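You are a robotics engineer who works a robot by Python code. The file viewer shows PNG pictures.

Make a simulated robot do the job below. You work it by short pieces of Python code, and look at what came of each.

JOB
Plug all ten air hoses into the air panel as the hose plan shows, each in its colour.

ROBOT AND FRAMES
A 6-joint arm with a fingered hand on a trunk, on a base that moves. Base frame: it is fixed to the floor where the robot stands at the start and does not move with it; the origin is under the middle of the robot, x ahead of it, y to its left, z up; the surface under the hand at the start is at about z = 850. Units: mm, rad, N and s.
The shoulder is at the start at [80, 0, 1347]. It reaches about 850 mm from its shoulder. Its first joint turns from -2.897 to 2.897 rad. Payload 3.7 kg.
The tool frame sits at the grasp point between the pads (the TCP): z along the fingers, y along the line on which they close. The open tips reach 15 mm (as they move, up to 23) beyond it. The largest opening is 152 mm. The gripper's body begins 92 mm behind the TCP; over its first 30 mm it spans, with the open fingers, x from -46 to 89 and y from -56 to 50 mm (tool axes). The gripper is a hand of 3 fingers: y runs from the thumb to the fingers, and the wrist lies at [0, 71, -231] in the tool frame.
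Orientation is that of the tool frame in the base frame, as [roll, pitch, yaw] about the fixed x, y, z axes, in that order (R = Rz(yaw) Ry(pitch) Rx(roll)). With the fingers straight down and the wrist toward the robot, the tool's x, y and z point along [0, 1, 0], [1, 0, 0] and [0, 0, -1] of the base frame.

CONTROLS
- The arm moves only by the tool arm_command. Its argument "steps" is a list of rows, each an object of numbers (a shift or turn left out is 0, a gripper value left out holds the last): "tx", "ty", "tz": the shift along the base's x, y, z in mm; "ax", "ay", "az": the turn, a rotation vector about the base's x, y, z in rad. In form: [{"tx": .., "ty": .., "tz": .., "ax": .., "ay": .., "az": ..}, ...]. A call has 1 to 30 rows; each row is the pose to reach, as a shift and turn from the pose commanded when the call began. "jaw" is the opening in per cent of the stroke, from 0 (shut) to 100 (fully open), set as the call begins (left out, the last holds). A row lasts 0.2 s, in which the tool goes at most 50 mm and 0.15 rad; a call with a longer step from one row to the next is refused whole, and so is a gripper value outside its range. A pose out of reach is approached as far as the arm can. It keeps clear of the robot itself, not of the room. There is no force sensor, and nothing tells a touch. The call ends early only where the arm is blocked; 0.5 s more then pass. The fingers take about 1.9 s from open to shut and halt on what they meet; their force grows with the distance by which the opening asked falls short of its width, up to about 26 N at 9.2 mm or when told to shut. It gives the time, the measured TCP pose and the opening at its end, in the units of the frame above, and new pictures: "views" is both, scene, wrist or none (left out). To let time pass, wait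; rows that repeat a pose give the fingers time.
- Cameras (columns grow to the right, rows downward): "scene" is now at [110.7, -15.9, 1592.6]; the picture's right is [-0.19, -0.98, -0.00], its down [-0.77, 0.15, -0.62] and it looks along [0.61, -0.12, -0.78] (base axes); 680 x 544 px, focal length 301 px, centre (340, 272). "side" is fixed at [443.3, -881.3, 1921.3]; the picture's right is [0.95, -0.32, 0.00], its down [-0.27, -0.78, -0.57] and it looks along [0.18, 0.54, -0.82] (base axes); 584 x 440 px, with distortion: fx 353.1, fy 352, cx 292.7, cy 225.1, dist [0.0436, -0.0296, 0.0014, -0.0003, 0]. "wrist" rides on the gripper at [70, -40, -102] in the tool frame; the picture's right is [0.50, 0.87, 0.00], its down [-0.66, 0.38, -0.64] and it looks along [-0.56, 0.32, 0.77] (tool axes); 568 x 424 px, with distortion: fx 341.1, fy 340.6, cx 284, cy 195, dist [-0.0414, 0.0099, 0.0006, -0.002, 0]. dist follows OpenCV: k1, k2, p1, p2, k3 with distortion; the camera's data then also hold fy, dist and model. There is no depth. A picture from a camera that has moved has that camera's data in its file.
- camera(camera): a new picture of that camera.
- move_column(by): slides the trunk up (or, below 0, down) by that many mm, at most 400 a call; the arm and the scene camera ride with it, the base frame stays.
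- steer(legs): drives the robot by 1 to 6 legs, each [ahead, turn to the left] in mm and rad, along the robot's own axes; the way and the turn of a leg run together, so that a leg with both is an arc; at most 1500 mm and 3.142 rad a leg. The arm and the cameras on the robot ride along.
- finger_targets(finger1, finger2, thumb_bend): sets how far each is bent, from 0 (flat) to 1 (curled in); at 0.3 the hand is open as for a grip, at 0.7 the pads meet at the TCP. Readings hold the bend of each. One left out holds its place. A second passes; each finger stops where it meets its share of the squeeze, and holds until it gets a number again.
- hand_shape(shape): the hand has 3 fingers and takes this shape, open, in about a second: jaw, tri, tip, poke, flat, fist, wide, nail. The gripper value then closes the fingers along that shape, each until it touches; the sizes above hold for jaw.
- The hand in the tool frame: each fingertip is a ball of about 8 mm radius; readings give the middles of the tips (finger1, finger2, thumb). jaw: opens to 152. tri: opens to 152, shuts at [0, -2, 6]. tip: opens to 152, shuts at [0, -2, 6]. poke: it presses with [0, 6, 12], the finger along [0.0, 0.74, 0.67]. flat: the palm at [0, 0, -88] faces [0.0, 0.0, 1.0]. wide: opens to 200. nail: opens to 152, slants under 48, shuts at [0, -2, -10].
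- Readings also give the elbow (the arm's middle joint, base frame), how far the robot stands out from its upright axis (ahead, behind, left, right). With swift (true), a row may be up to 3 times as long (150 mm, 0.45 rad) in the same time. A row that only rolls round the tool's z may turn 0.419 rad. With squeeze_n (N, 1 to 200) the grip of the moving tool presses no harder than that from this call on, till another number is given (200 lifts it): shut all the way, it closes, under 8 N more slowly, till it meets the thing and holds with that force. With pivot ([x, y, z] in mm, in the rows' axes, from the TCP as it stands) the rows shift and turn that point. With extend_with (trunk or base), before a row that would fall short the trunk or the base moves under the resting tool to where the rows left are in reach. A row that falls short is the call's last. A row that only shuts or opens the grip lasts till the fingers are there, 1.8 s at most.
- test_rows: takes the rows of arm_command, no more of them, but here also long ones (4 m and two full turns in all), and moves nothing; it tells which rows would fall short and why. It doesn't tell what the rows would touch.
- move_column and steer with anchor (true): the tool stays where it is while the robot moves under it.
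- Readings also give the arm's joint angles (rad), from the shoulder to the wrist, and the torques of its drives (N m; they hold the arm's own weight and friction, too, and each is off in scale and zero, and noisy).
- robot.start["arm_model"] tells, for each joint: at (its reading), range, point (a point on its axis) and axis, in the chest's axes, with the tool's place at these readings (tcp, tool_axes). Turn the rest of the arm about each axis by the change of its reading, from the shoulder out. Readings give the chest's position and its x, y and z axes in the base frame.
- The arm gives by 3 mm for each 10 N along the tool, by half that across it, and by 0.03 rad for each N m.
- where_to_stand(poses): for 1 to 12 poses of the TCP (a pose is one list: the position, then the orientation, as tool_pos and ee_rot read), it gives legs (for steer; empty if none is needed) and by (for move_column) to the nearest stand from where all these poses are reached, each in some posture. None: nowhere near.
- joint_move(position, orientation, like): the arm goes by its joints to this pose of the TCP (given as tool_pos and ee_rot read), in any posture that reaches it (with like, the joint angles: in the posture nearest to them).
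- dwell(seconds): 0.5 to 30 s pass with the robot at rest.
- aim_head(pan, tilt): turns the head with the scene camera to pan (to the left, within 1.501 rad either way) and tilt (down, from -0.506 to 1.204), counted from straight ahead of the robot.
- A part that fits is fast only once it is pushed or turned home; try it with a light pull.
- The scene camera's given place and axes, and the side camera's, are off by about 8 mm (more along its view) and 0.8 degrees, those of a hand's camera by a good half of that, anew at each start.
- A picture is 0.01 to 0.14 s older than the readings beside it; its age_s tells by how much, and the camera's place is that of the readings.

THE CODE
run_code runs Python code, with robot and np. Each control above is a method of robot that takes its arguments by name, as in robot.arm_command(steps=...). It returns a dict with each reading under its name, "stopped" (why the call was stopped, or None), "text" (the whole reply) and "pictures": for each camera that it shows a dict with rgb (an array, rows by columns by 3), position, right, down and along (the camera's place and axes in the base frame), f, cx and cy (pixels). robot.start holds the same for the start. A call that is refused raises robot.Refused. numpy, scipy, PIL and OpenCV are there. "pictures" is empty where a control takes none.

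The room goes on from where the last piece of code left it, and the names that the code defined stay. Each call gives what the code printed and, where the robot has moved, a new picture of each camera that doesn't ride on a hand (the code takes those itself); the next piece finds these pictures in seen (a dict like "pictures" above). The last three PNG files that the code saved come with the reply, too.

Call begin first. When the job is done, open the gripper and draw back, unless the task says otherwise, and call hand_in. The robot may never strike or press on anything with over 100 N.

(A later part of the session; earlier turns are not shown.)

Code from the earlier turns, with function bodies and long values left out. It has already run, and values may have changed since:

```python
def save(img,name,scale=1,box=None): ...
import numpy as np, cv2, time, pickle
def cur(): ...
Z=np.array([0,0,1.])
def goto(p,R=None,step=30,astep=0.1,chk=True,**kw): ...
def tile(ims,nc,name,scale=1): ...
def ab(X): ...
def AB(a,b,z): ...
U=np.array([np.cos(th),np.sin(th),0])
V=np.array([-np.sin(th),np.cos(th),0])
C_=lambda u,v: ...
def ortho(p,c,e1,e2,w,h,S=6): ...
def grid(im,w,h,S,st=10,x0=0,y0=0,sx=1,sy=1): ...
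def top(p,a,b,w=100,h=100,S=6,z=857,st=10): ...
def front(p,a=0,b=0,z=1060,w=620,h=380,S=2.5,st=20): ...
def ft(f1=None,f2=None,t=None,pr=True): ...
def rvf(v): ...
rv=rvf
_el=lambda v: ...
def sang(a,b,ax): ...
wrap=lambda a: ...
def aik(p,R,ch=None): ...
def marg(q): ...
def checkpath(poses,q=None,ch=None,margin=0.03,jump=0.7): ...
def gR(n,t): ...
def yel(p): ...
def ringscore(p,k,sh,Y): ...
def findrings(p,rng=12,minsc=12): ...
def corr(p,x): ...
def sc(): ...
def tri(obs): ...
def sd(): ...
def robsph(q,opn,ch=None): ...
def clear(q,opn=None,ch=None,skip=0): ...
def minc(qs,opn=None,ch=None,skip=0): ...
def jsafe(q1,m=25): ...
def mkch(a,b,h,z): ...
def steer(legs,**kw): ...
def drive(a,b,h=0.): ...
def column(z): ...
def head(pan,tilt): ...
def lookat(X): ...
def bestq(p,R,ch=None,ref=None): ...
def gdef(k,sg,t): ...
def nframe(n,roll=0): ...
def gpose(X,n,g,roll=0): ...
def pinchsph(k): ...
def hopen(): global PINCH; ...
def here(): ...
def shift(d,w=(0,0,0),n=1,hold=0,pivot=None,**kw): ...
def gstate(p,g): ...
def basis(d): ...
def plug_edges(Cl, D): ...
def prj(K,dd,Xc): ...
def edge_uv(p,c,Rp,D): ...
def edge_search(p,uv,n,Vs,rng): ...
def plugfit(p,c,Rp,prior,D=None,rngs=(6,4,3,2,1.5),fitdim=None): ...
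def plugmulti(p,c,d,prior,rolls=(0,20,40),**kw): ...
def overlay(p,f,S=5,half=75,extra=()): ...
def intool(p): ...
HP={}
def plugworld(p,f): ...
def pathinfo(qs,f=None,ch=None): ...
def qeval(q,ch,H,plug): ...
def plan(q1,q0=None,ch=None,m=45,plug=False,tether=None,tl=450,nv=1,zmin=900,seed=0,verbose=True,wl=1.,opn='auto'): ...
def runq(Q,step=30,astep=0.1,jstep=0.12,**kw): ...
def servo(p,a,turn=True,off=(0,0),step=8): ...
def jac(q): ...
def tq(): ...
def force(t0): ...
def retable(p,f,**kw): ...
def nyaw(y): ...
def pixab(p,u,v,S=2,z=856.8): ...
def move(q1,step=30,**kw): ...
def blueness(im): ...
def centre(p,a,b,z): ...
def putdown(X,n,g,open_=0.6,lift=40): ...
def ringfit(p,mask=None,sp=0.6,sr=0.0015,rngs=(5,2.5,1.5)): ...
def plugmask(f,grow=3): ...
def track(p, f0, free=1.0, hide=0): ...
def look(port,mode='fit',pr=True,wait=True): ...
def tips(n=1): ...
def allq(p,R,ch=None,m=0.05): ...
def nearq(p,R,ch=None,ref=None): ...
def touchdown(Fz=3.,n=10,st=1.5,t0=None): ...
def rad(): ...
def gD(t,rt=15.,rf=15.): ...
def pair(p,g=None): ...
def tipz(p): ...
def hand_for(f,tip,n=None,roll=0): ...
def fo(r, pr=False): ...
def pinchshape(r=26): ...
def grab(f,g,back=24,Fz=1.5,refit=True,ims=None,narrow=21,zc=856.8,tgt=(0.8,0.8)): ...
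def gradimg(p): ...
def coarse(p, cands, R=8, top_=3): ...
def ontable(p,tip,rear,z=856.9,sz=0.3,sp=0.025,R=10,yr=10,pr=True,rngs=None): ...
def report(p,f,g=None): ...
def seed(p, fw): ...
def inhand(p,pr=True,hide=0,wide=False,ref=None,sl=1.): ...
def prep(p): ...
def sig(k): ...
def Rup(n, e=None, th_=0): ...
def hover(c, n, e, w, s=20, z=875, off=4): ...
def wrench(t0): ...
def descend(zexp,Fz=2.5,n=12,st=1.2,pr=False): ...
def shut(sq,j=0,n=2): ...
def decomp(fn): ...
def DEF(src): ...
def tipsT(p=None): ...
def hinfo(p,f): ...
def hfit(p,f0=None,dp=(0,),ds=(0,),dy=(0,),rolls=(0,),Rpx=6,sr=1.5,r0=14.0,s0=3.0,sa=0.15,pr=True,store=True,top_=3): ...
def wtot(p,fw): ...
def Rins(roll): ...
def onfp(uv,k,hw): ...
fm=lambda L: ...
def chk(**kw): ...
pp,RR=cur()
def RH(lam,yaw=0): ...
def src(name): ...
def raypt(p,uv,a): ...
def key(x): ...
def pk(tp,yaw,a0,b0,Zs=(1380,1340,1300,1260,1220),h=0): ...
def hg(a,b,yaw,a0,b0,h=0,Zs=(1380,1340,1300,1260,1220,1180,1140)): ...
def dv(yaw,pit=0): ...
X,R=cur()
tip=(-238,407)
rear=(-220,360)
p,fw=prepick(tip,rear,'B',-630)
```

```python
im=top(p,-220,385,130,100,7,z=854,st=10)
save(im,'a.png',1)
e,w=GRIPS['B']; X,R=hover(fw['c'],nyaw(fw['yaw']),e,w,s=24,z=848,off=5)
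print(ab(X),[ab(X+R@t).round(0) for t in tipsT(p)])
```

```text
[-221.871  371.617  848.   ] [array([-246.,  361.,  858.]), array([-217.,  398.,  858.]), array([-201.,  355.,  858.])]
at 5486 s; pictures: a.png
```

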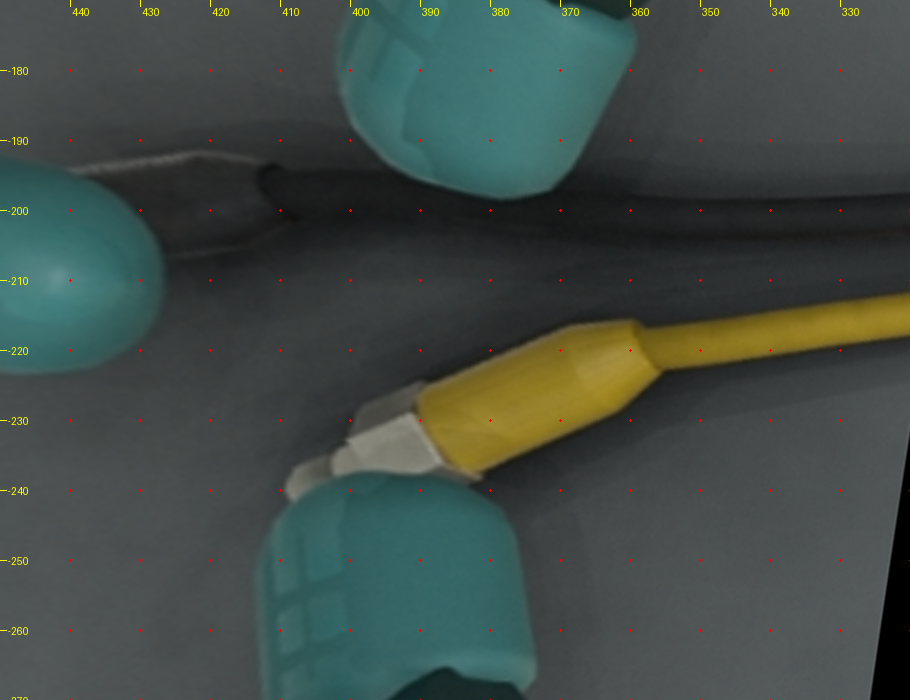

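```python
fw2=dict(fw); m=fw['c']-22*nyaw(fw['yaw']); fw2['yaw']=np.radians(100); fw2['c']=m+22*nyaw(fw2['yaw'])-2.0*U; fw2['d']=nyaw(fw2['yaw'])
X,R=hover(fw2['c'],nyaw(fw2['yaw']),e,w,s=24,z=848,off=5)
print(ab(X),[ab(X+R@t).round(0) for t in tipsT(p)])
p,f=dopick(fw2,s=24); HP['f']=f; pins(p)
save(p['rgb'],'b.png',1.2)
```

```text
[-223.985  370.5    848.   ] [array([-250.,  366.,  858.]), array([-214.,  395.,  858.]), array([-207.,  350.,  858.])]
touch at cmd z 851.5 [ 0.6  0.1 -4.1]
second touch 850.2 [-1.2  1.2 -4.3]
tcp z 852.9
opening 14.1 [[14.7, 9.5, -10.0], [-12.1, 6.8, -9.9], [-0.5, -13.3, -11.7]]
opening 11.4 [[14.7, 9.5, -10.0], [-10.3, 5.8, -9.6], [-0.4, -12.3, -10.7]]
opening 9.9 [[14.8, 9.0, -10.8], [-9.0, 5.6, -11.3], [0.2, -10.7, -12.0]]
hand: pivot -1.7 side 3.9 s 27.9 out 4.4 offw 3.7 | tips s [26.6 19.2 37.8] r [11.8 12.3 11.8] score 0.77 n 53 [0.81, 0.84, 0.62, 0.21]
pinch s 22.9
at 5497 s; pictures: scene, side, b.png
```

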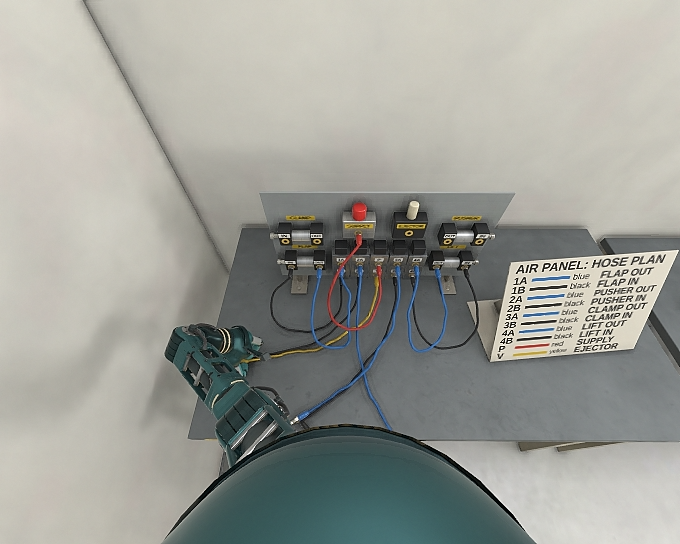

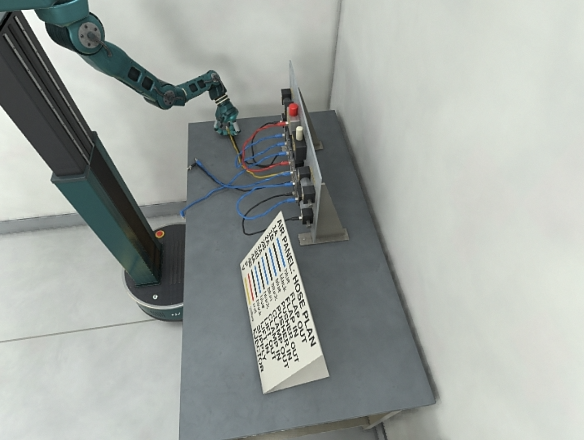

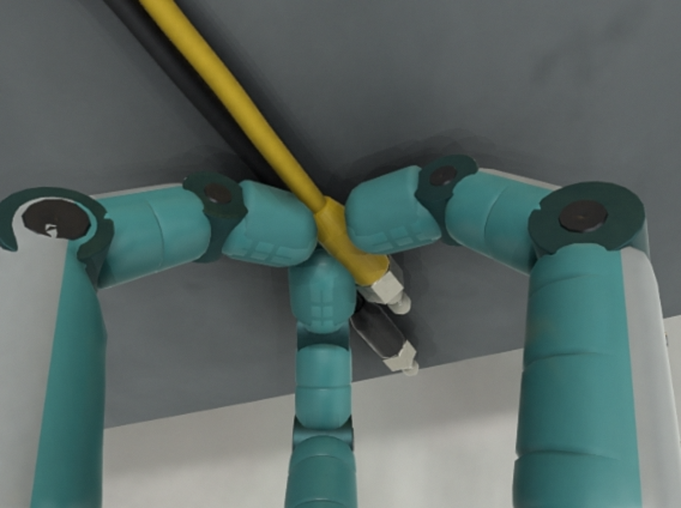

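```python
X,R=cur(); shift(10*Z,n=2)
R1=rv(Z*np.radians(14))@R
goto(AB(-285,330,868),R1,step=8,astep=0.05)
shift((0,0,857-cur()[0][2]),n=2,hold=1)
p,f=regrip(0); pins(p)
save(p['rgb'],'b.png',1.2)
```

```text
touch at cmd z 846.1 [ 1.8 -0.8 -6.9]
opening 14.7 [[16.2, 9.1, -10.9], [-15.0, 8.8, -9.9], [-0.6, -10.5, -10.3]]
opening 9.9 [[15.0, 9.6, -9.9], [-11.0, 5.9, -11.9], [-0.6, -9.8, -11.6]]
opening 8.8 [[15.0, 9.6, -9.9], [-8.8, 5.1, -12.1], [0.5, -8.4, -12.0]]
hand: pivot 1.0 side 4.7 s 31.5 out 2.7 offw 3.3 | tips s [30.1 24.1 40.2] r [11.5 12.5  9.9] score 0.76 n 56 [0.83, 0.85, 0.38, 0.99]
pinch s 27.1
at 5515 s; pictures: scene, side, b.png
```

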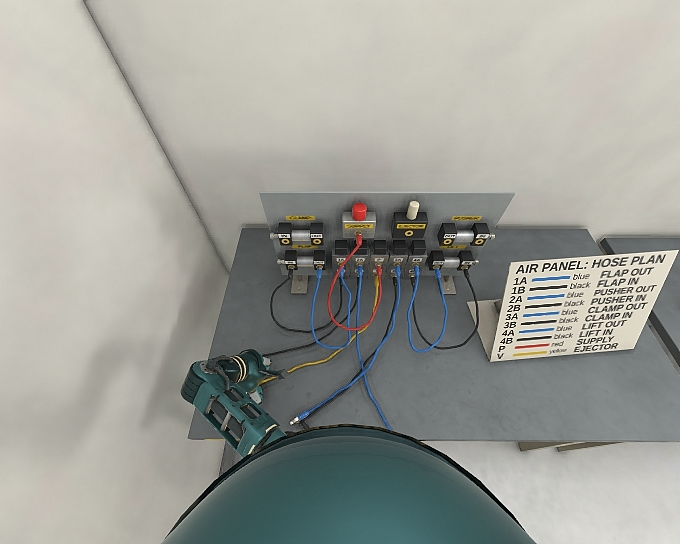

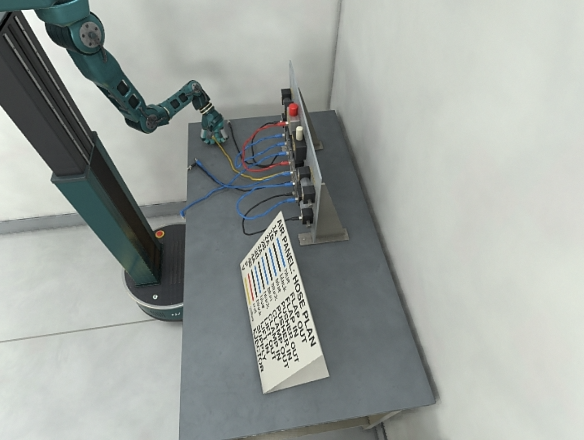

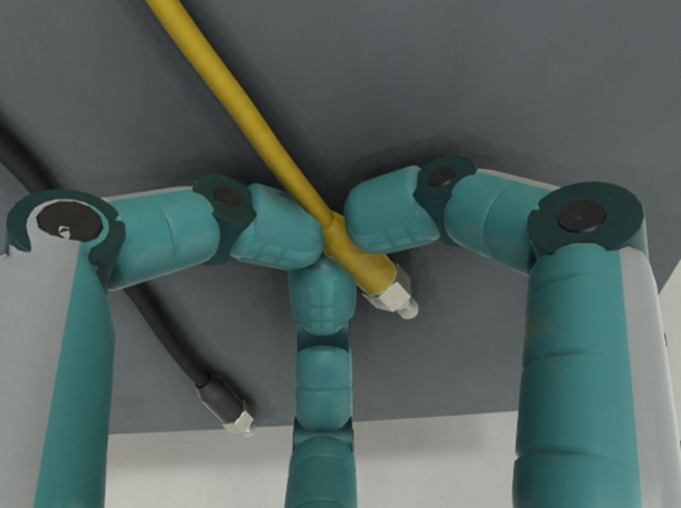

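```python
p,f=regrip(-6); pins(p)
save(p['rgb'],'b.png',1.2)
```

```text
touch at cmd z 846.1 [ 0.7  0.3 -5.6]
opening 15.7 [[14.7, 9.2, -10.9], [-10.3, 7.0, -11.6], [0.0, -15.9, -11.0]]
opening 12.1 [[15.5, 8.0, -10.3], [-8.8, 4.8, -12.1], [0.2, -12.3, -12.1]]
opening 9.7 [[16.0, 9.8, -9.1], [-8.8, 3.8, -11.9], [0.6, -10.3, -11.5]]
hand: pivot -1.4 side 5.7 s 27.0 out 1.3 offw 3.3 | tips s [24.5 20.1 36.4] r [12.1 11.9 10.5] score 0.76 n 49 [0.83, 0.81, 0.41, 0.74]
pinch s 22.3
at 5528 s; pictures: scene, side, b.png
```

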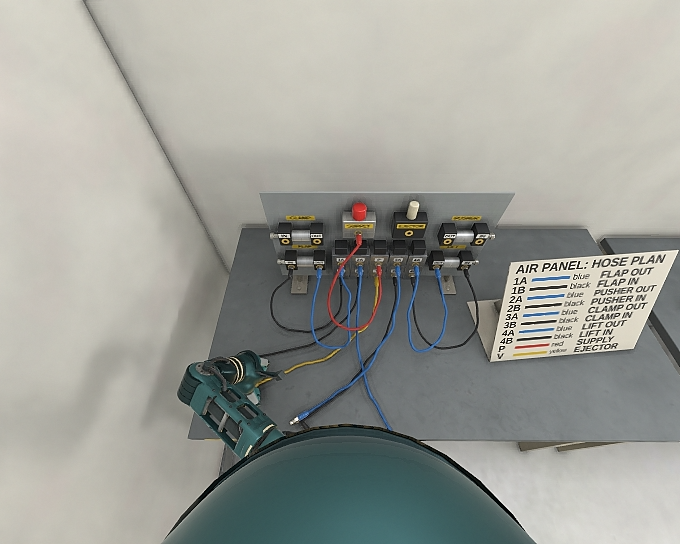

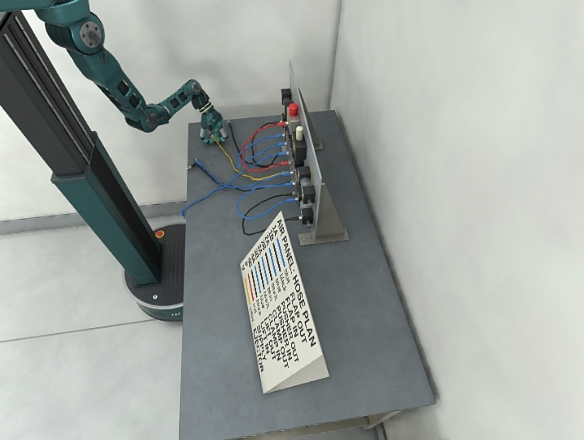

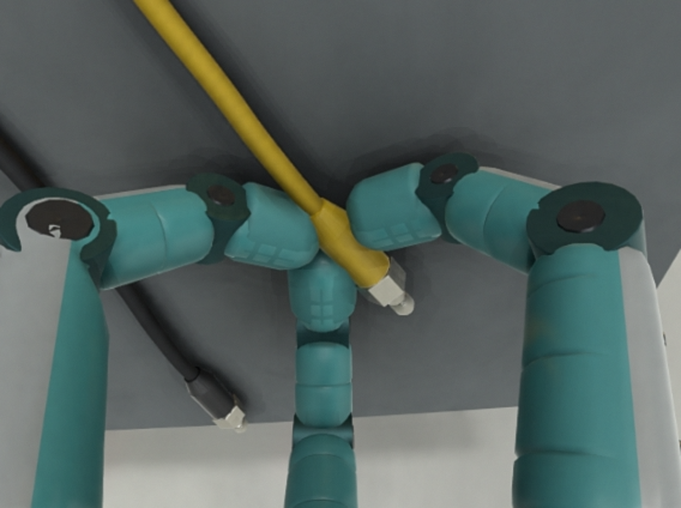

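```python
shift(-8*V+25*Z,n=4)
pp([((-320,275,935),dv(120,15))],dev=(0,15),pr=False)
toa(-800,True)
w=[((-350,170,1000),dv(125,30)),((-345,50,1080),dv(130,55)),((-300,-50,1150),dv(130,80))]
with loops(): ps=plugplan(w,dev=(0,15,30),cm=20)
r=via(ps,go=False); print(r[0],min(loopclr(q,12) for q in r[1]))
assert r[0]
via(ps,step=11,astep=0.06)
p,f=hchk(); save(p['rgb'],'b.png',1.0); zoomside()
```

```text
clr (np.float64(47.107432797380056), 'table')
[-350.  170. 1000.] dev 0 q [-0.03  0.3   1.73  0.01 -1.75 -2.52] qm 0.25 z-axis [-0.31  0.37 -0.88]
[-345.   50. 1080.] dev 15 q [ 0.48  0.36  1.83  0.48 -1.87 -2.64] qm 0.14 z-axis [-0.12  0.66 -0.74]
[-300.  -50. 1150.] dev 30 q [ 0.78  0.56  1.53  0.8  -1.77 -2.5 ] qm 0.24 z-axis [ 0.17  0.86 -0.48]
True (47, 'red')
hand: pivot -1.1 side 4.5 s 26.8 out 1.1 offw 3.3 | tips s [25.3 20.4 34.8] r [12.  11.9 10.5] score 0.50 n 54 [0.38, 0.47, 0.66, 0.86]
at 5545 s; pictures: scene, side, b.png, z.png
```

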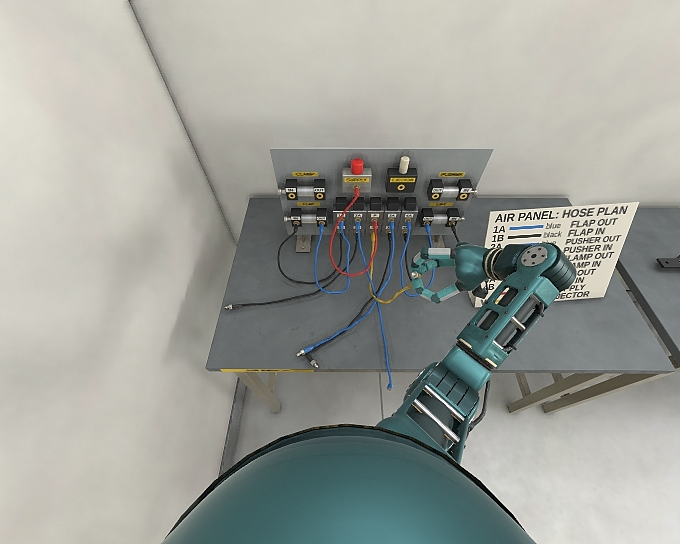

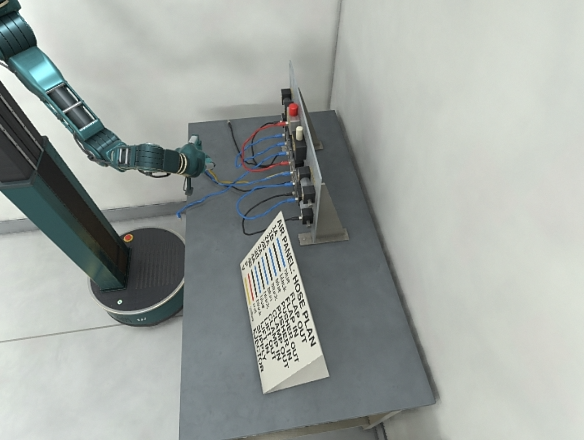

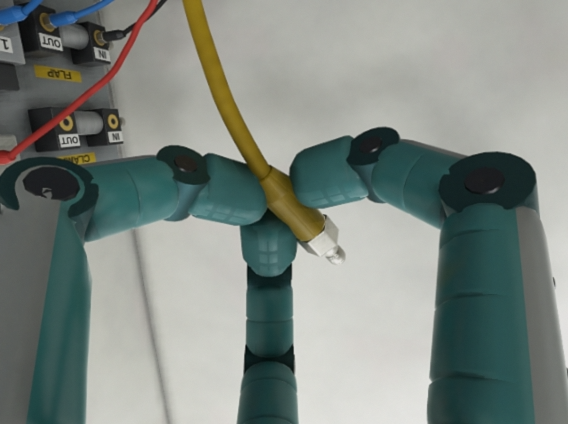

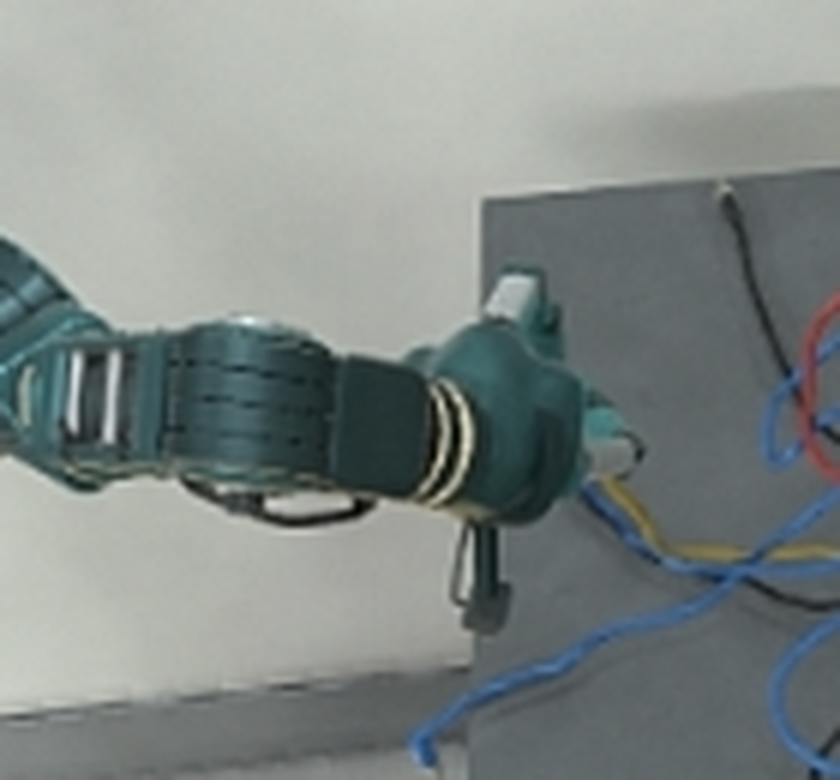

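```python
Rp=rv(U*np.radians(-22))@RH(55,0)
w=[((-250,-80,1170),dv(90,80)),((-190,-95,1175),dv(0,75)),((-120,-100,1165),dv(0,55))]
with loops(): ps=plugplan(w,dev=(0,15),cm=15,last=Rp)
r=via(ps,go=False); print(r[0],min(loopclr(q,12) for q in r[1]))
assert r[0]
via(ps,step=11,astep=0.06)
p,f=hchk(); save(p['rgb'],'b.png',1.0); zoomside()
```

```text
[-250.  -80. 1170.] dev 15 q [ 0.78  0.53  1.62  0.64 -1.68 -1.91] qm 0.33 z-axis [ 0.56  0.75 -0.36]
[-190.  -95. 1175.] dev 15 q [ 0.55  0.48  1.84  0.1  -1.73 -1.14] qm 0.28 z-axis [ 0.86  0.25 -0.44]
[-120. -100. 1165.] dev 0 q [ 0.29  0.66  1.54 -0.29 -1.81 -0.45] qm 0.19 z-axis [ 0.82 -0.21 -0.53]
True (68, 'red')
hand: pivot 4.9 side 1.5 s 25.4 out -1.7 offw 4.9 | tips s [24.5 18.6 33.1] r [11.  13.  12.3] score 0.60 n 55 [0.35, 0.59, 0.87, 0.93]
at 5554 s; pictures: scene, side, b.png, z.png
```

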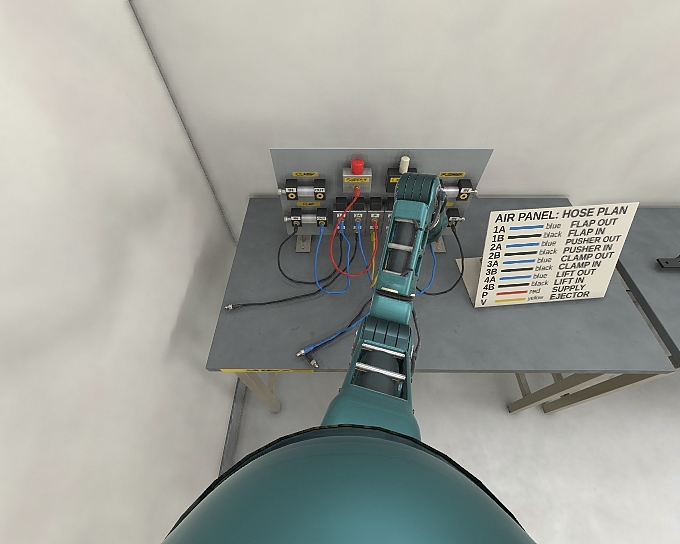

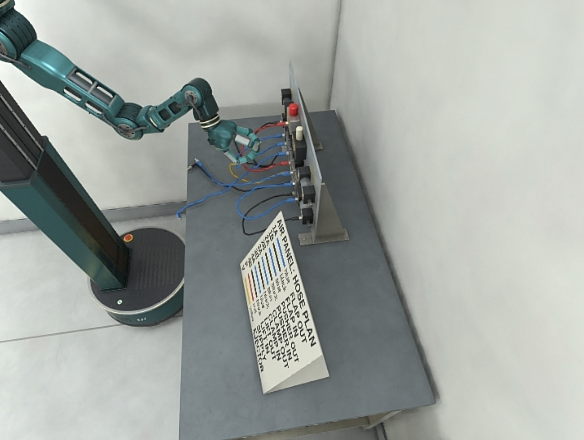

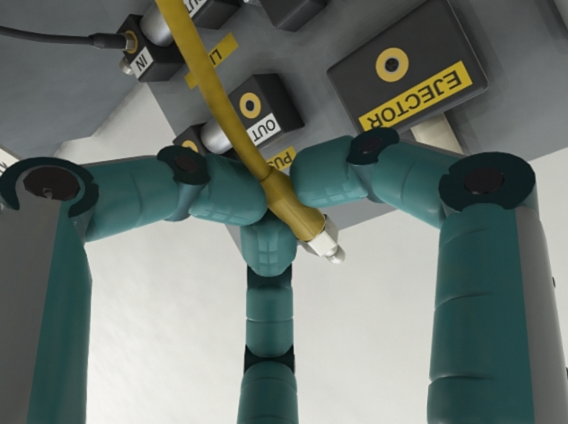

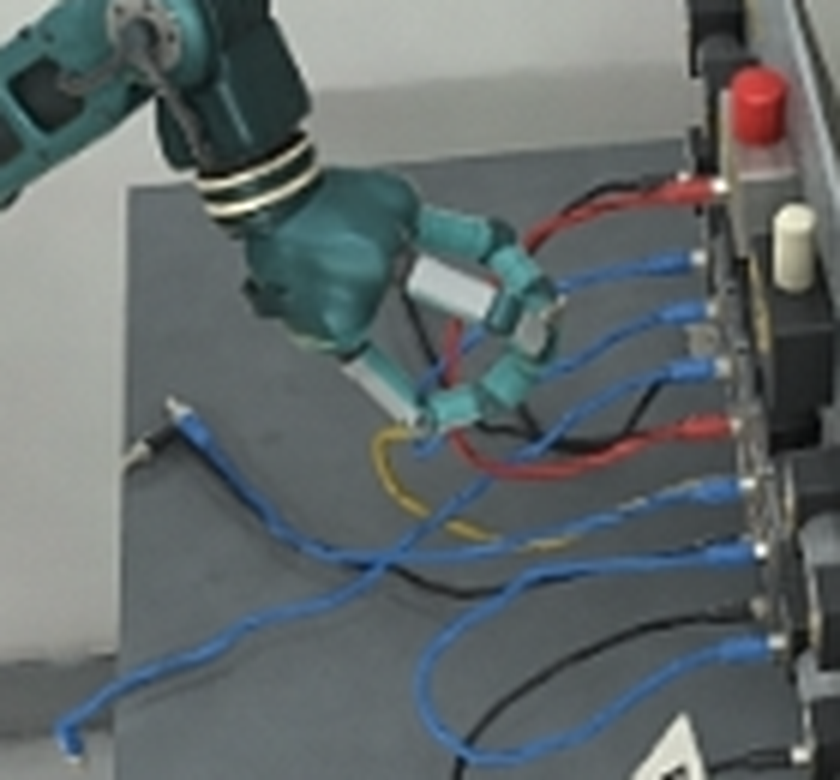

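```python
goto(AB(-110,-75,1160),rv(U*np.radians(-15))@RH(55,0),step=10,astep=0.05,hold=1)
p,f=topinch(t=0.42); HP['f']=f; save(p['rgb'],'z.png',1.0)
assert f['score']>0.45 and 18<f['s']<27.5
ft(t=0.3,pr=False)
o=beststand('EJ',(-25,-18),lam0s=(44,))
_,a0,ro,l0=o[0]
toa(a0,True)
ok=insert('EJ',ro,pinch=False,lam0=l0); print(ok)
```

```text
opening 8.3 [[16.0, 9.8, -9.1], [-7.5, 4.0, -11.8], [0.1, -8.4, -11.9]]
{'thumb_bend': 0.42} bend [0.7, 0.75, 0.37] tips [[16.1, 9.5, -7.6], [-8.4, 4.3, -11.3], [0.0, -54.2, 2.3]] open 50.6
pinch: phi 3.6 side -8.8 s 21.9 out -0.4 ox 0.2 gap 25.3 score 0.54
[(0.15, -760, -18, 44), (0.15, -760, -25, 44), (0.13, -750, -18, 44), (0.13, -750, -25, 44), (0.09, -770, -25, 44), (0.06, -770, -18, 44)]
pinch: phi 2.7 side -8.7 s 22.1 out -0.1 ox 0.1 gap 25.3 score 0.53
ent yaw -1.0 handa -4.3 plugs (np.float64(42.5), '4A', 'f2.0') qm 0.18 {}
fin yaw -2.0 handa -8.4 plugs (np.float64(42.9), '4A', 'f2.0') qm 0.43 {}
  ball [-8.6  1.6  0.8] yaw 3.4 pitch 41.4 phi 2.9 score 0.70 rings 187
  ball [-4.9  0.3 -0.1] yaw 3.3 pitch 41.1 phi 3.3 score 0.74 rings 186
  feed [-2.2  0.3 -0.2] F [ 0.1 -0.  -0.2] phi 3.5 sd -8.1
  feed [-1.4  0.2 -0.3] F [ 0.2  0.1 -0.2] phi 3.9 sd -8.6
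  feed [-2.2  0.6  0.3] F [1.4 0.1 0.1] phi 3.1 sd -8.7
  feed [-1.9  0.5  0.2] F [3.  0.1 1.7] phi 2.9 sd -8.6
in False
False
at 5573 s; pictures: scene, side, z.png, b.png, a.png
```

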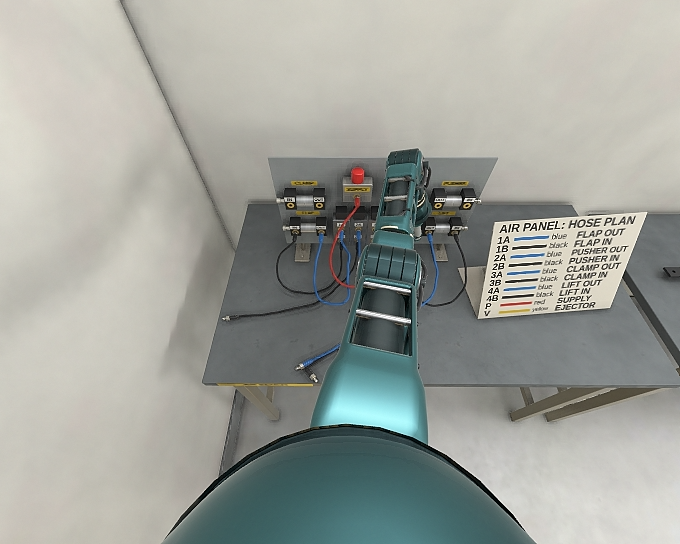

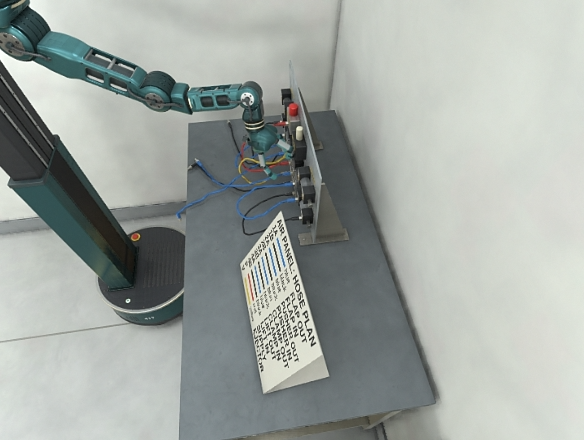

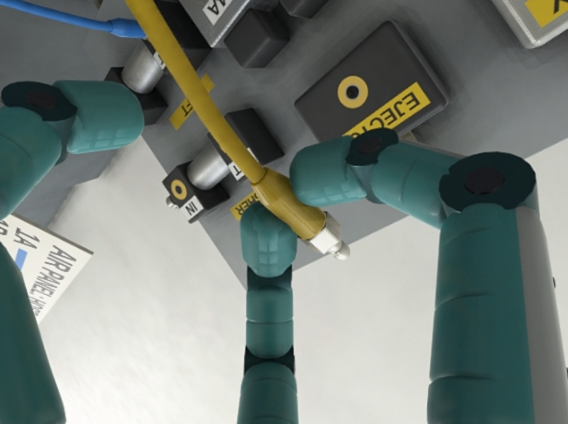

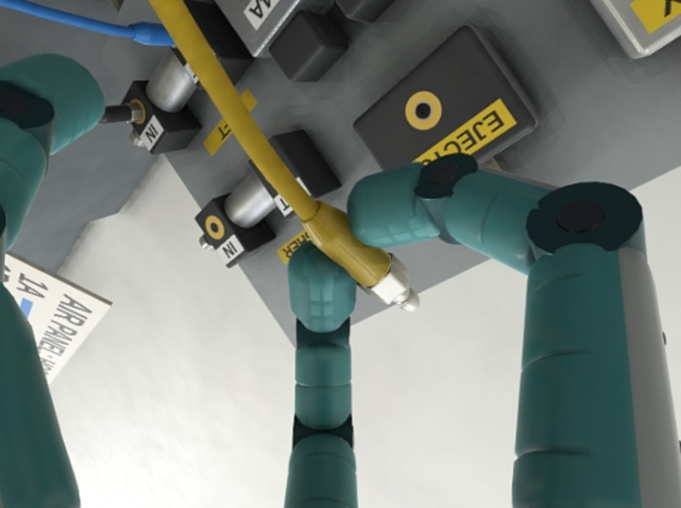

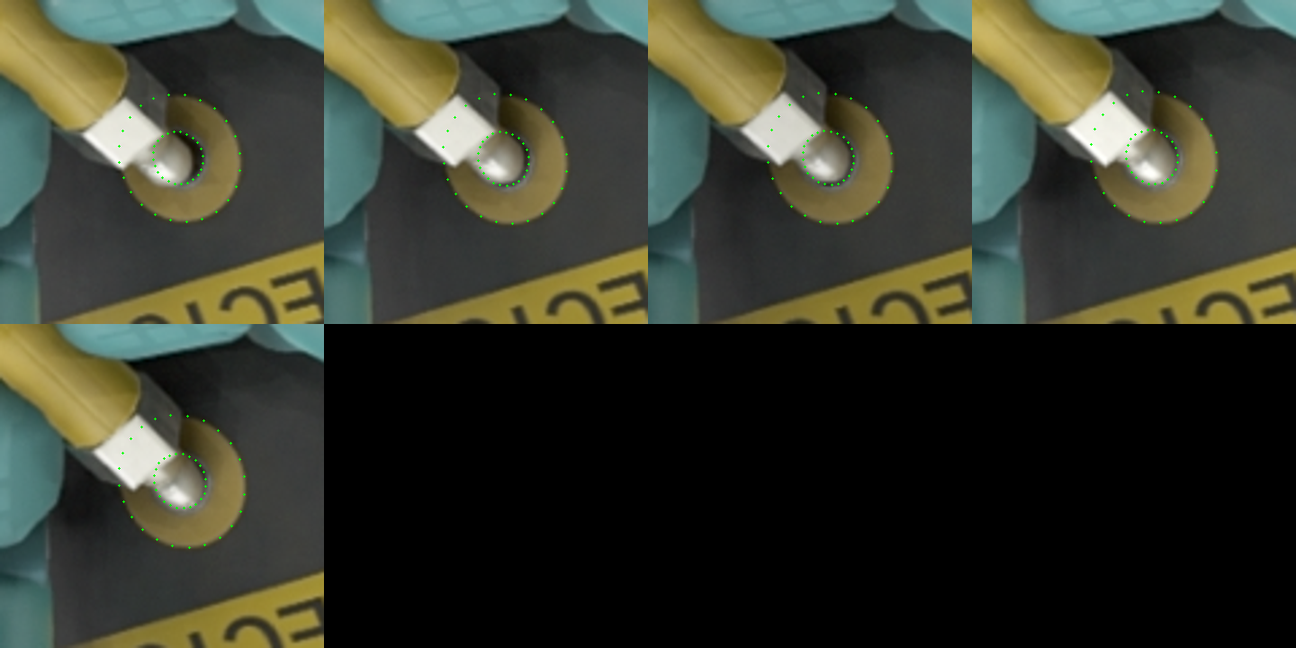

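```python
ims=arc(over=1.0,n=10)
p=pstat('EJ',HP['E']['tb'],3); tile(ims[-7:]+[p['w']],4,'c.png',0.8); save(p['w'],'d.png',1.7)
```

```text
arc [-23.1  -1.8 -21.2] |31.4| th 46 F [3.2 0.3 3.7] Fa 4.9 Fp 0.3 gap 24.5
  arc [-24.4  -1.1 -19.9] |31.6| th 43 F [3.  0.4 3.8] Fa 4.8 Fp 0.8 gap 24.5
  arc [-26.1  -0.8 -17.9] |31.7| th 39 F [2.7 0.3 4.3] Fa 4.8 Fp 1.7 gap 24.0
  arc [-27.2  -0.8 -15.7] |31.4| th 34 F [3.9 0.1 3.9] Fa 5.4 Fp 1.0 gap 24.0
  arc [-28.3  -0.6 -13.4] |31.3| th 30 F [4.1 0.3 4.5] Fa 5.8 Fp 1.8 gap 24.0
  arc [-29.2  -0.2 -11.4] |31.3| th 26 F [3.1 0.1 3.5] Fa 4.3 Fp 1.8 gap 24.0
  arc [-29.6  -0.4  -9.8] |31.2| th 23 F [ 3.6 -0.1  4.2] Fa 5.0 Fp 2.4 gap 24.0
  arc [-29.8  -0.5  -6.9] |30.6| th 18 F [ 3.9 -0.3  4.7] Fa 5.2 Fp 3.2 gap 24.0
  arc [-30.5   0.   -4.7] |30.8| th 14 F [ 5.2 -0.6  4.5] Fa 6.2 Fp 3.2 gap 24.6
  arc [-30.2   0.7  -1. ] |30.3| th 7 F [ 5.5 -1.   4.4] Fa 6.0 Fp 3.8 gap 23.7
pinch [-28.    1.7  -3.3] dep 6.2 F [ 3.2 -0.4  3.4] gap 23.4
at 5588 s; pictures: scene, side, c.png, d.png
```

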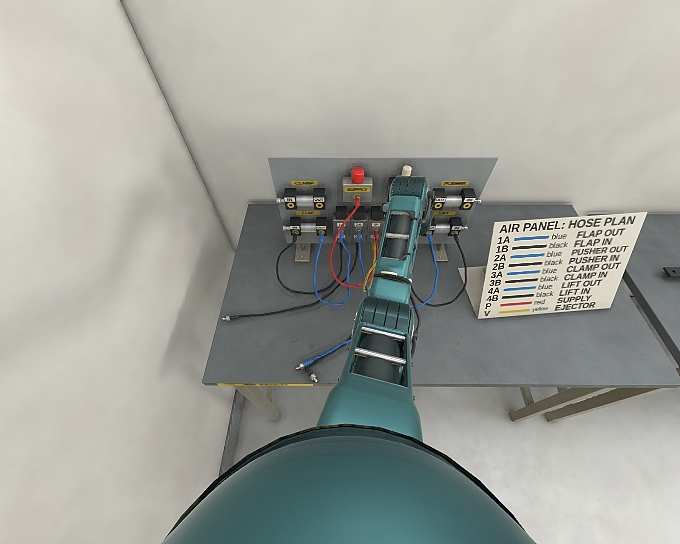

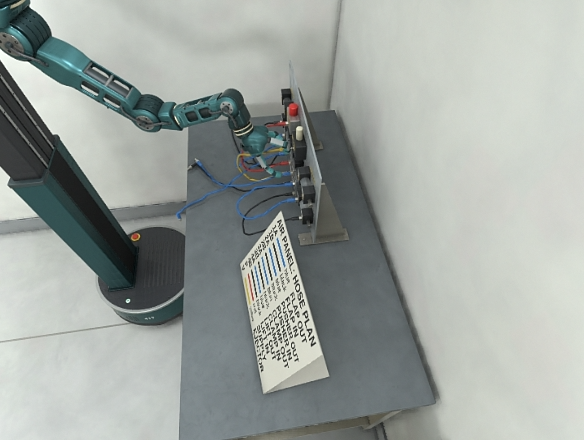

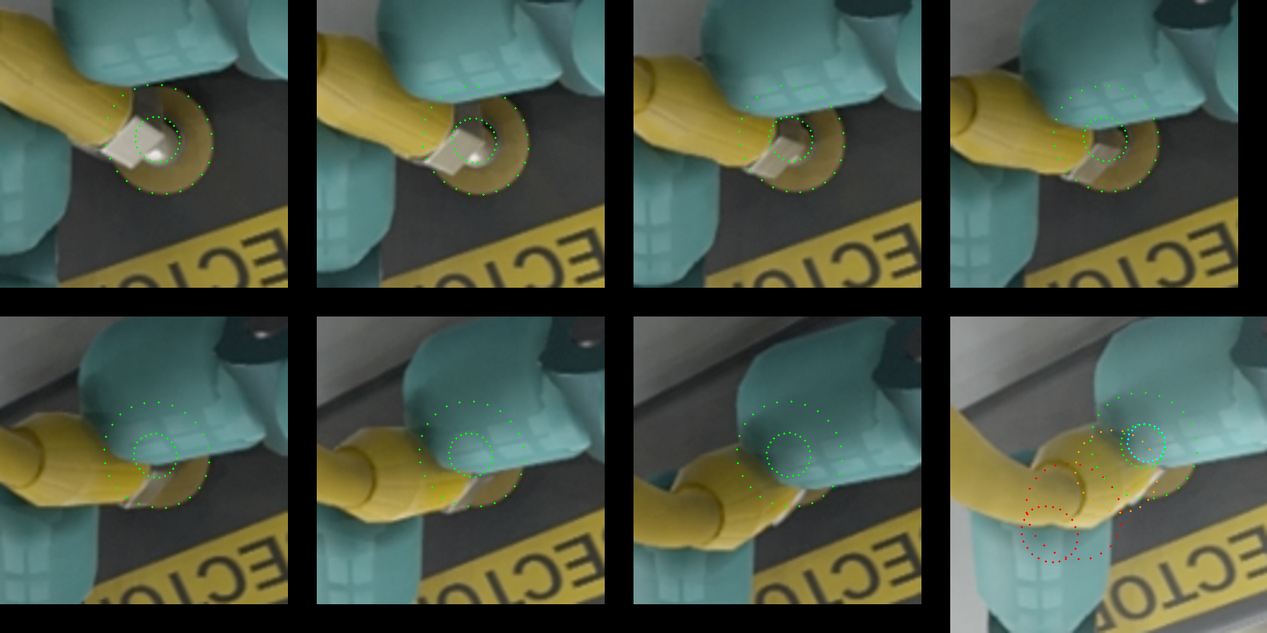

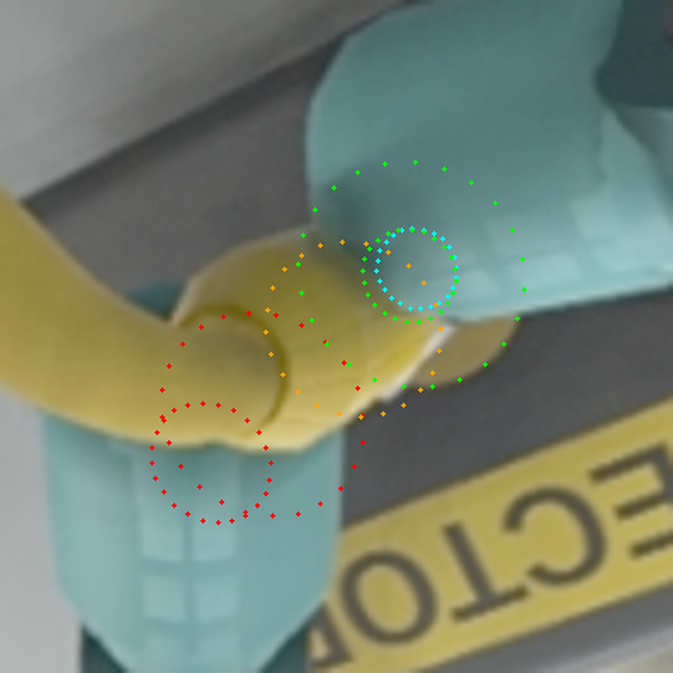

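```python
finish((0.0,-0.3)); zoomside()
```

```text
pinch [-28.1   1.7  -3.3] dep 6.2 F [ 3.7 -0.4  3. ] gap 23.4
pinch [-27.8   0.8  -1.3] dep 6.4 F [ 4.4 -1.7  4.1] gap 23.4
pinch [-25.7   1.4  -1.3] dep 8.5 F [ 2.9 -1.5  4.3] gap 24.7
pinch [-24.6   1.   -1. ] dep 9.6 F [ 6.1 -2.6  4.4] gap 24.9
pinch [-23.    0.7  -0.4] dep 11.3 F [ 7.  -2.9  4.2] gap 25.0
pinch [-21.9   1.   -1.6] dep 12.3 F [ 8.6 -3.   4.9] gap 24.4
pinch [-21.2   0.7  -1.2] dep 13.1 F [10.5 -4.   5.2] gap 24.6
pinch [-20.2   1.1  -1.3] dep 14.0 F [12.8 -4.7  5.5] gap 24.4
pinch [-18.8   1.3  -1.8] dep 15.4 F [13.8 -4.9  6.4] gap 25.3
pinch [-15.2   0.3  -1. ] dep 19.1 F [ 9.8 -2.   6.9] gap 26.7
  click
handa -0.4
click 8
EJ depth 4.2 yaw -6.4 pitch -0.5 score 0.51 n 58
at 5606 s; pictures: scene, side, b.png, a.png, z.png
```

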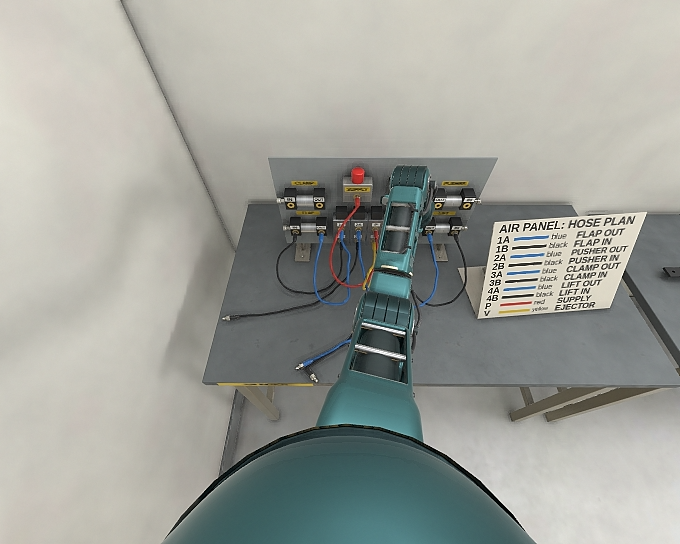

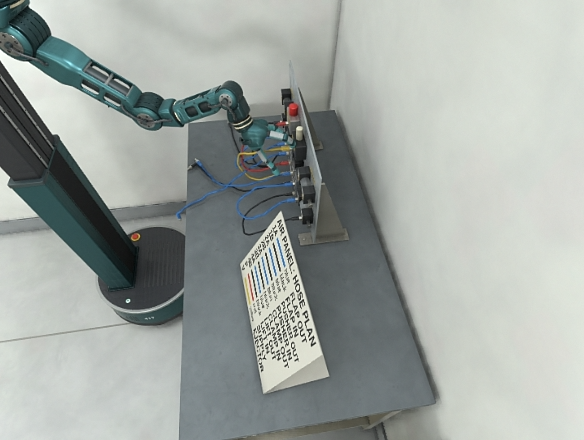

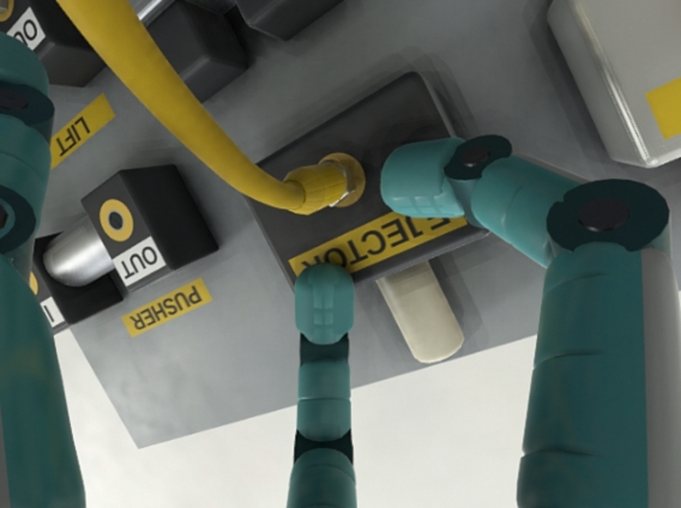

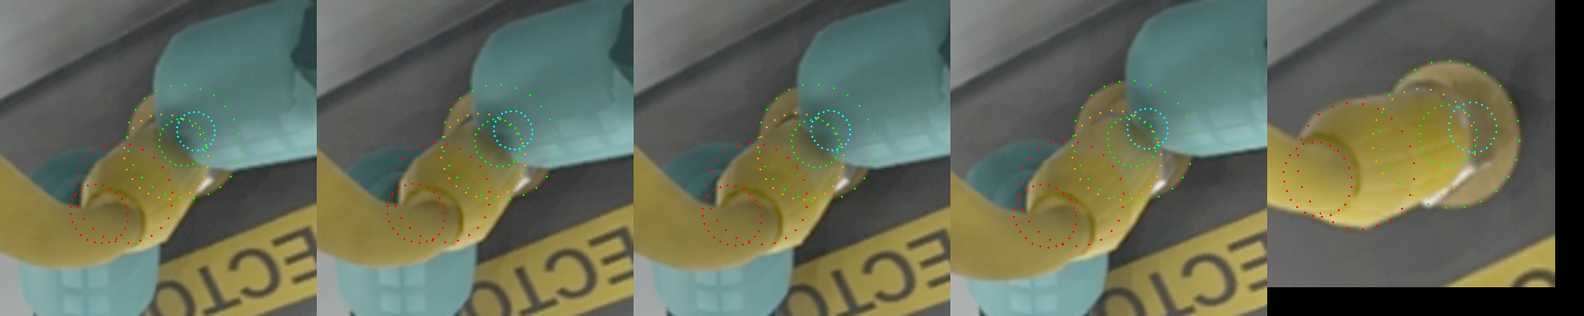

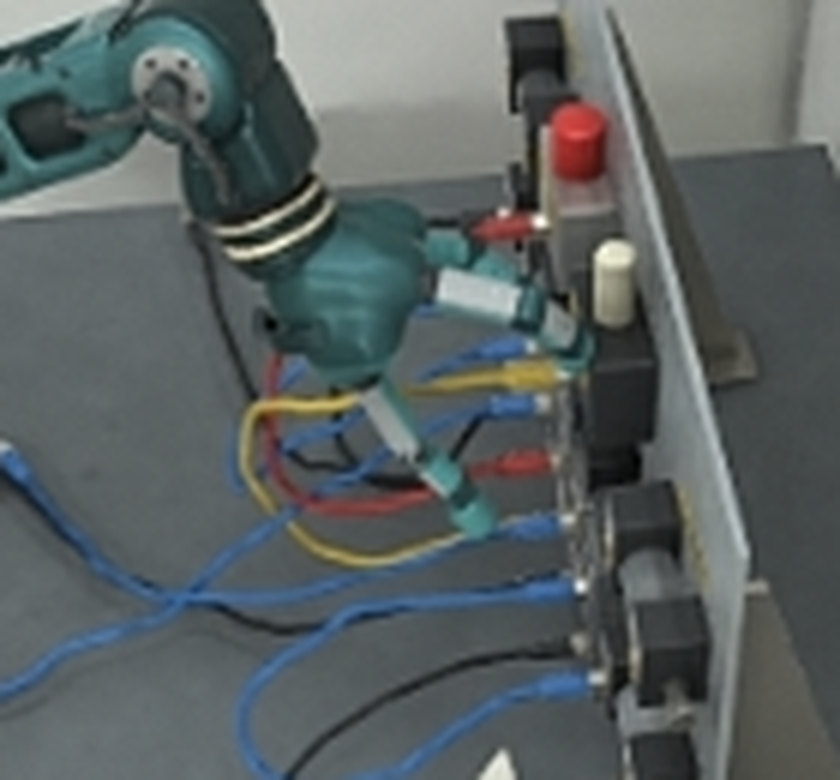

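```python
backout(ds=((-30,-12,12),(-30,-12,35),(-20,0,35)))
shape('nail',24)
LOOPS['yel']=([-225,-75,900],[0,20,1090]); LOOPS['yel2']=([-140,-80,1000],[0,-45,1143])
with loops(): p=steeplook('EJ',['EJ','SU'],offs=[(-80,-100,130),(-80,0,170),(-80,100,150),(-90,-60,190),(-100,0,200)],zmin=1120)
```

```text
True (np.float64(26.313172833983636), 'panel')
(np.float64(0.1539938256330239), array([ 0.312,  0.818,  1.413,  0.518, -1.862,  1.052]), (-80, 100, 150), 320, 0.35, 29, array([ -67.,  -49., 1192.]))
plan ok True min clr 42 len 66 zmax 1220
at 5629 s; pictures: scene, side, c.png, a.png, b.png
```

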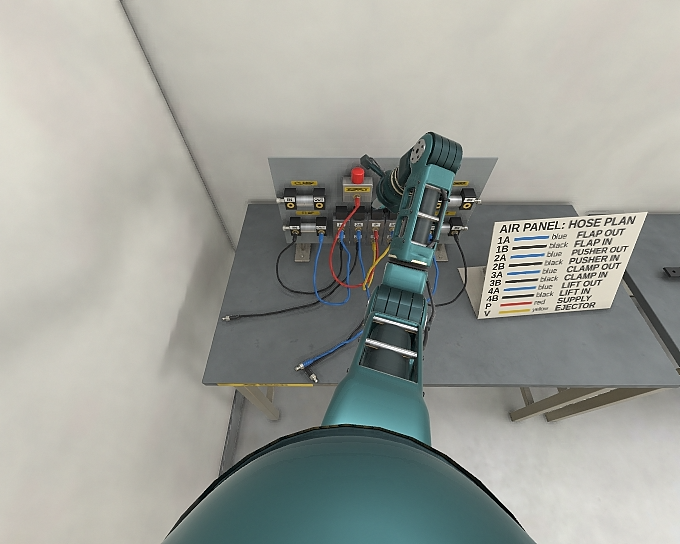

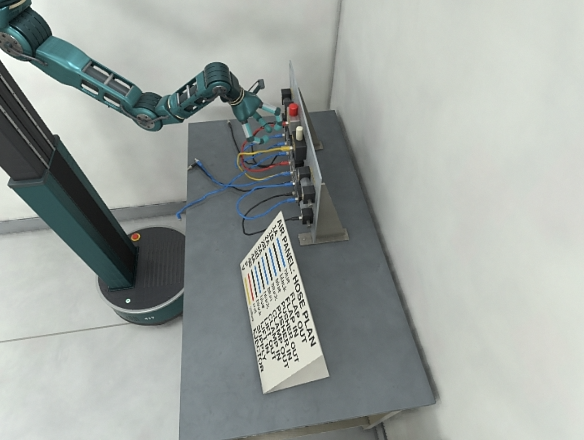

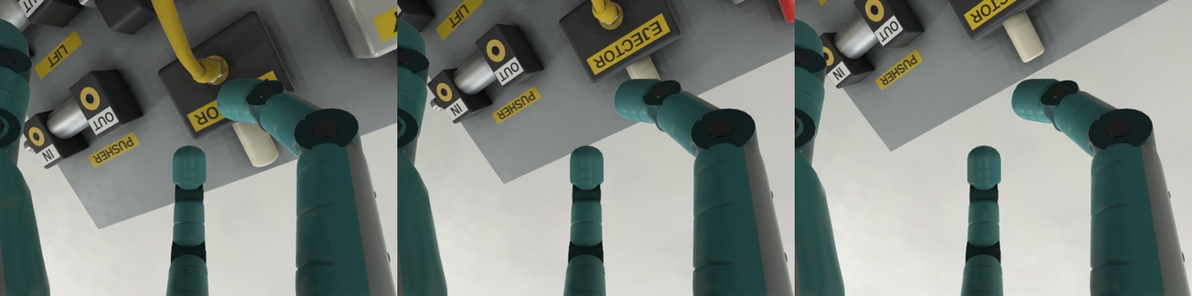

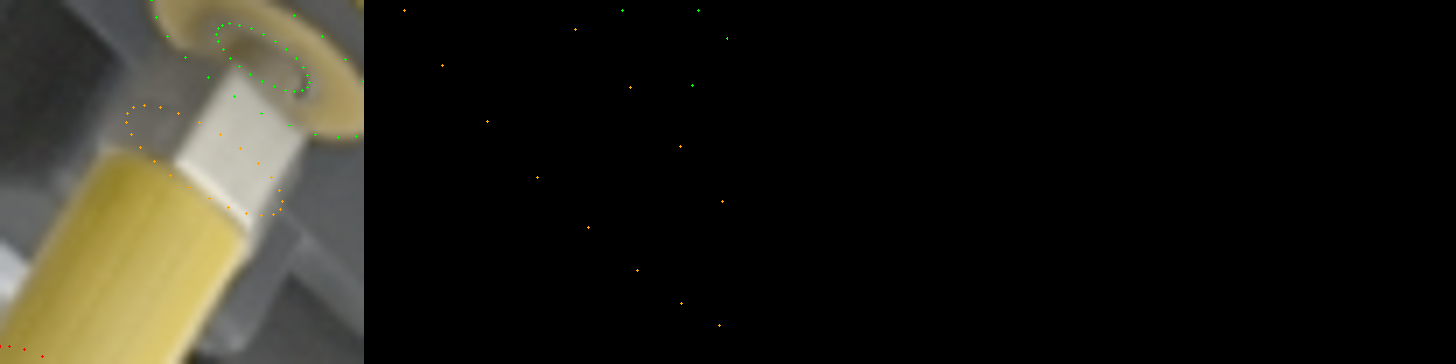

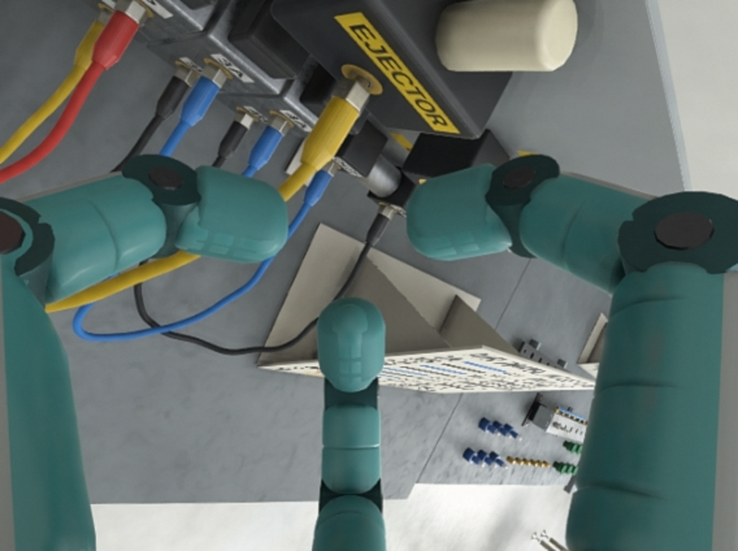

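```python
DEF('''
def chuckopts(port,rolls=(-25,-40,-55),yaws=(-6,0,6),down=3,As=None):
    B=base(); out=[]
    for a0 in (As or [B[0]]):
        ch=mkch(a0,B[1],B[2],B[3])
        for ro in rolls:
            for yw in yaws:
                R=Rch(ro,down,yw); Pg=PORT[port]-28*U; gp=-(R@GAP); gp=gp-U*(gp@U); gp/=np.linalg.norm(gp)
                qs=[bestq(X,R,ch) for X in (Pg+8*U,Pg-60*U+45*gp)]
                if any(q is None for q in qs): continue
                c=clear(qs[0],23,ch); [c.pop(k) for k in ('panel','plate')]
                out.append((round(float(min(qm(q) for q in qs)),2),round(a0),ro,yw,round(min(c.values())),plugclr(Pg+8*U,R,np.array([[21,12,6],[-21,12,6],[0,-24,6.]]),skip=(port,))[:2],np.round([gp@V,gp[2]],2).tolist()))
    for o in sorted(out,key=lambda o:-o[0])[:12]: print(o)
''')
chuckopts('EJ')
```

```text
(0.52, -762, -55, -6, 153, (np.float64(53.9), '3A'), [0.82, 0.58])
(0.5, -762, -40, -6, 151, (np.float64(58.5), '3A'), [0.64, 0.77])
(0.5, -762, -55, 0, 151, (np.float64(54.4), '3A'), [0.82, 0.57])
(0.47, -762, -25, -6, 151, (np.float64(65.3), 'P'), [0.42, 0.91])
(0.46, -762, -40, 0, 149, (np.float64(58.5), '3A'), [0.64, 0.77])
(0.46, -762, -55, 6, 148, (np.float64(55.0), '3A'), [0.82, 0.57])
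(0.42, -762, -25, 0, 149, (np.float64(68.1), 'P'), [0.42, 0.91])
(0.41, -762, -40, 6, 146, (np.float64(58.8), '3A'), [0.64, 0.77])
(0.36, -762, -25, 6, 145, (np.float64(68.9), '3A'), [0.43, 0.91])
at 5629 s; pictures: none, as the robot has not moved
```

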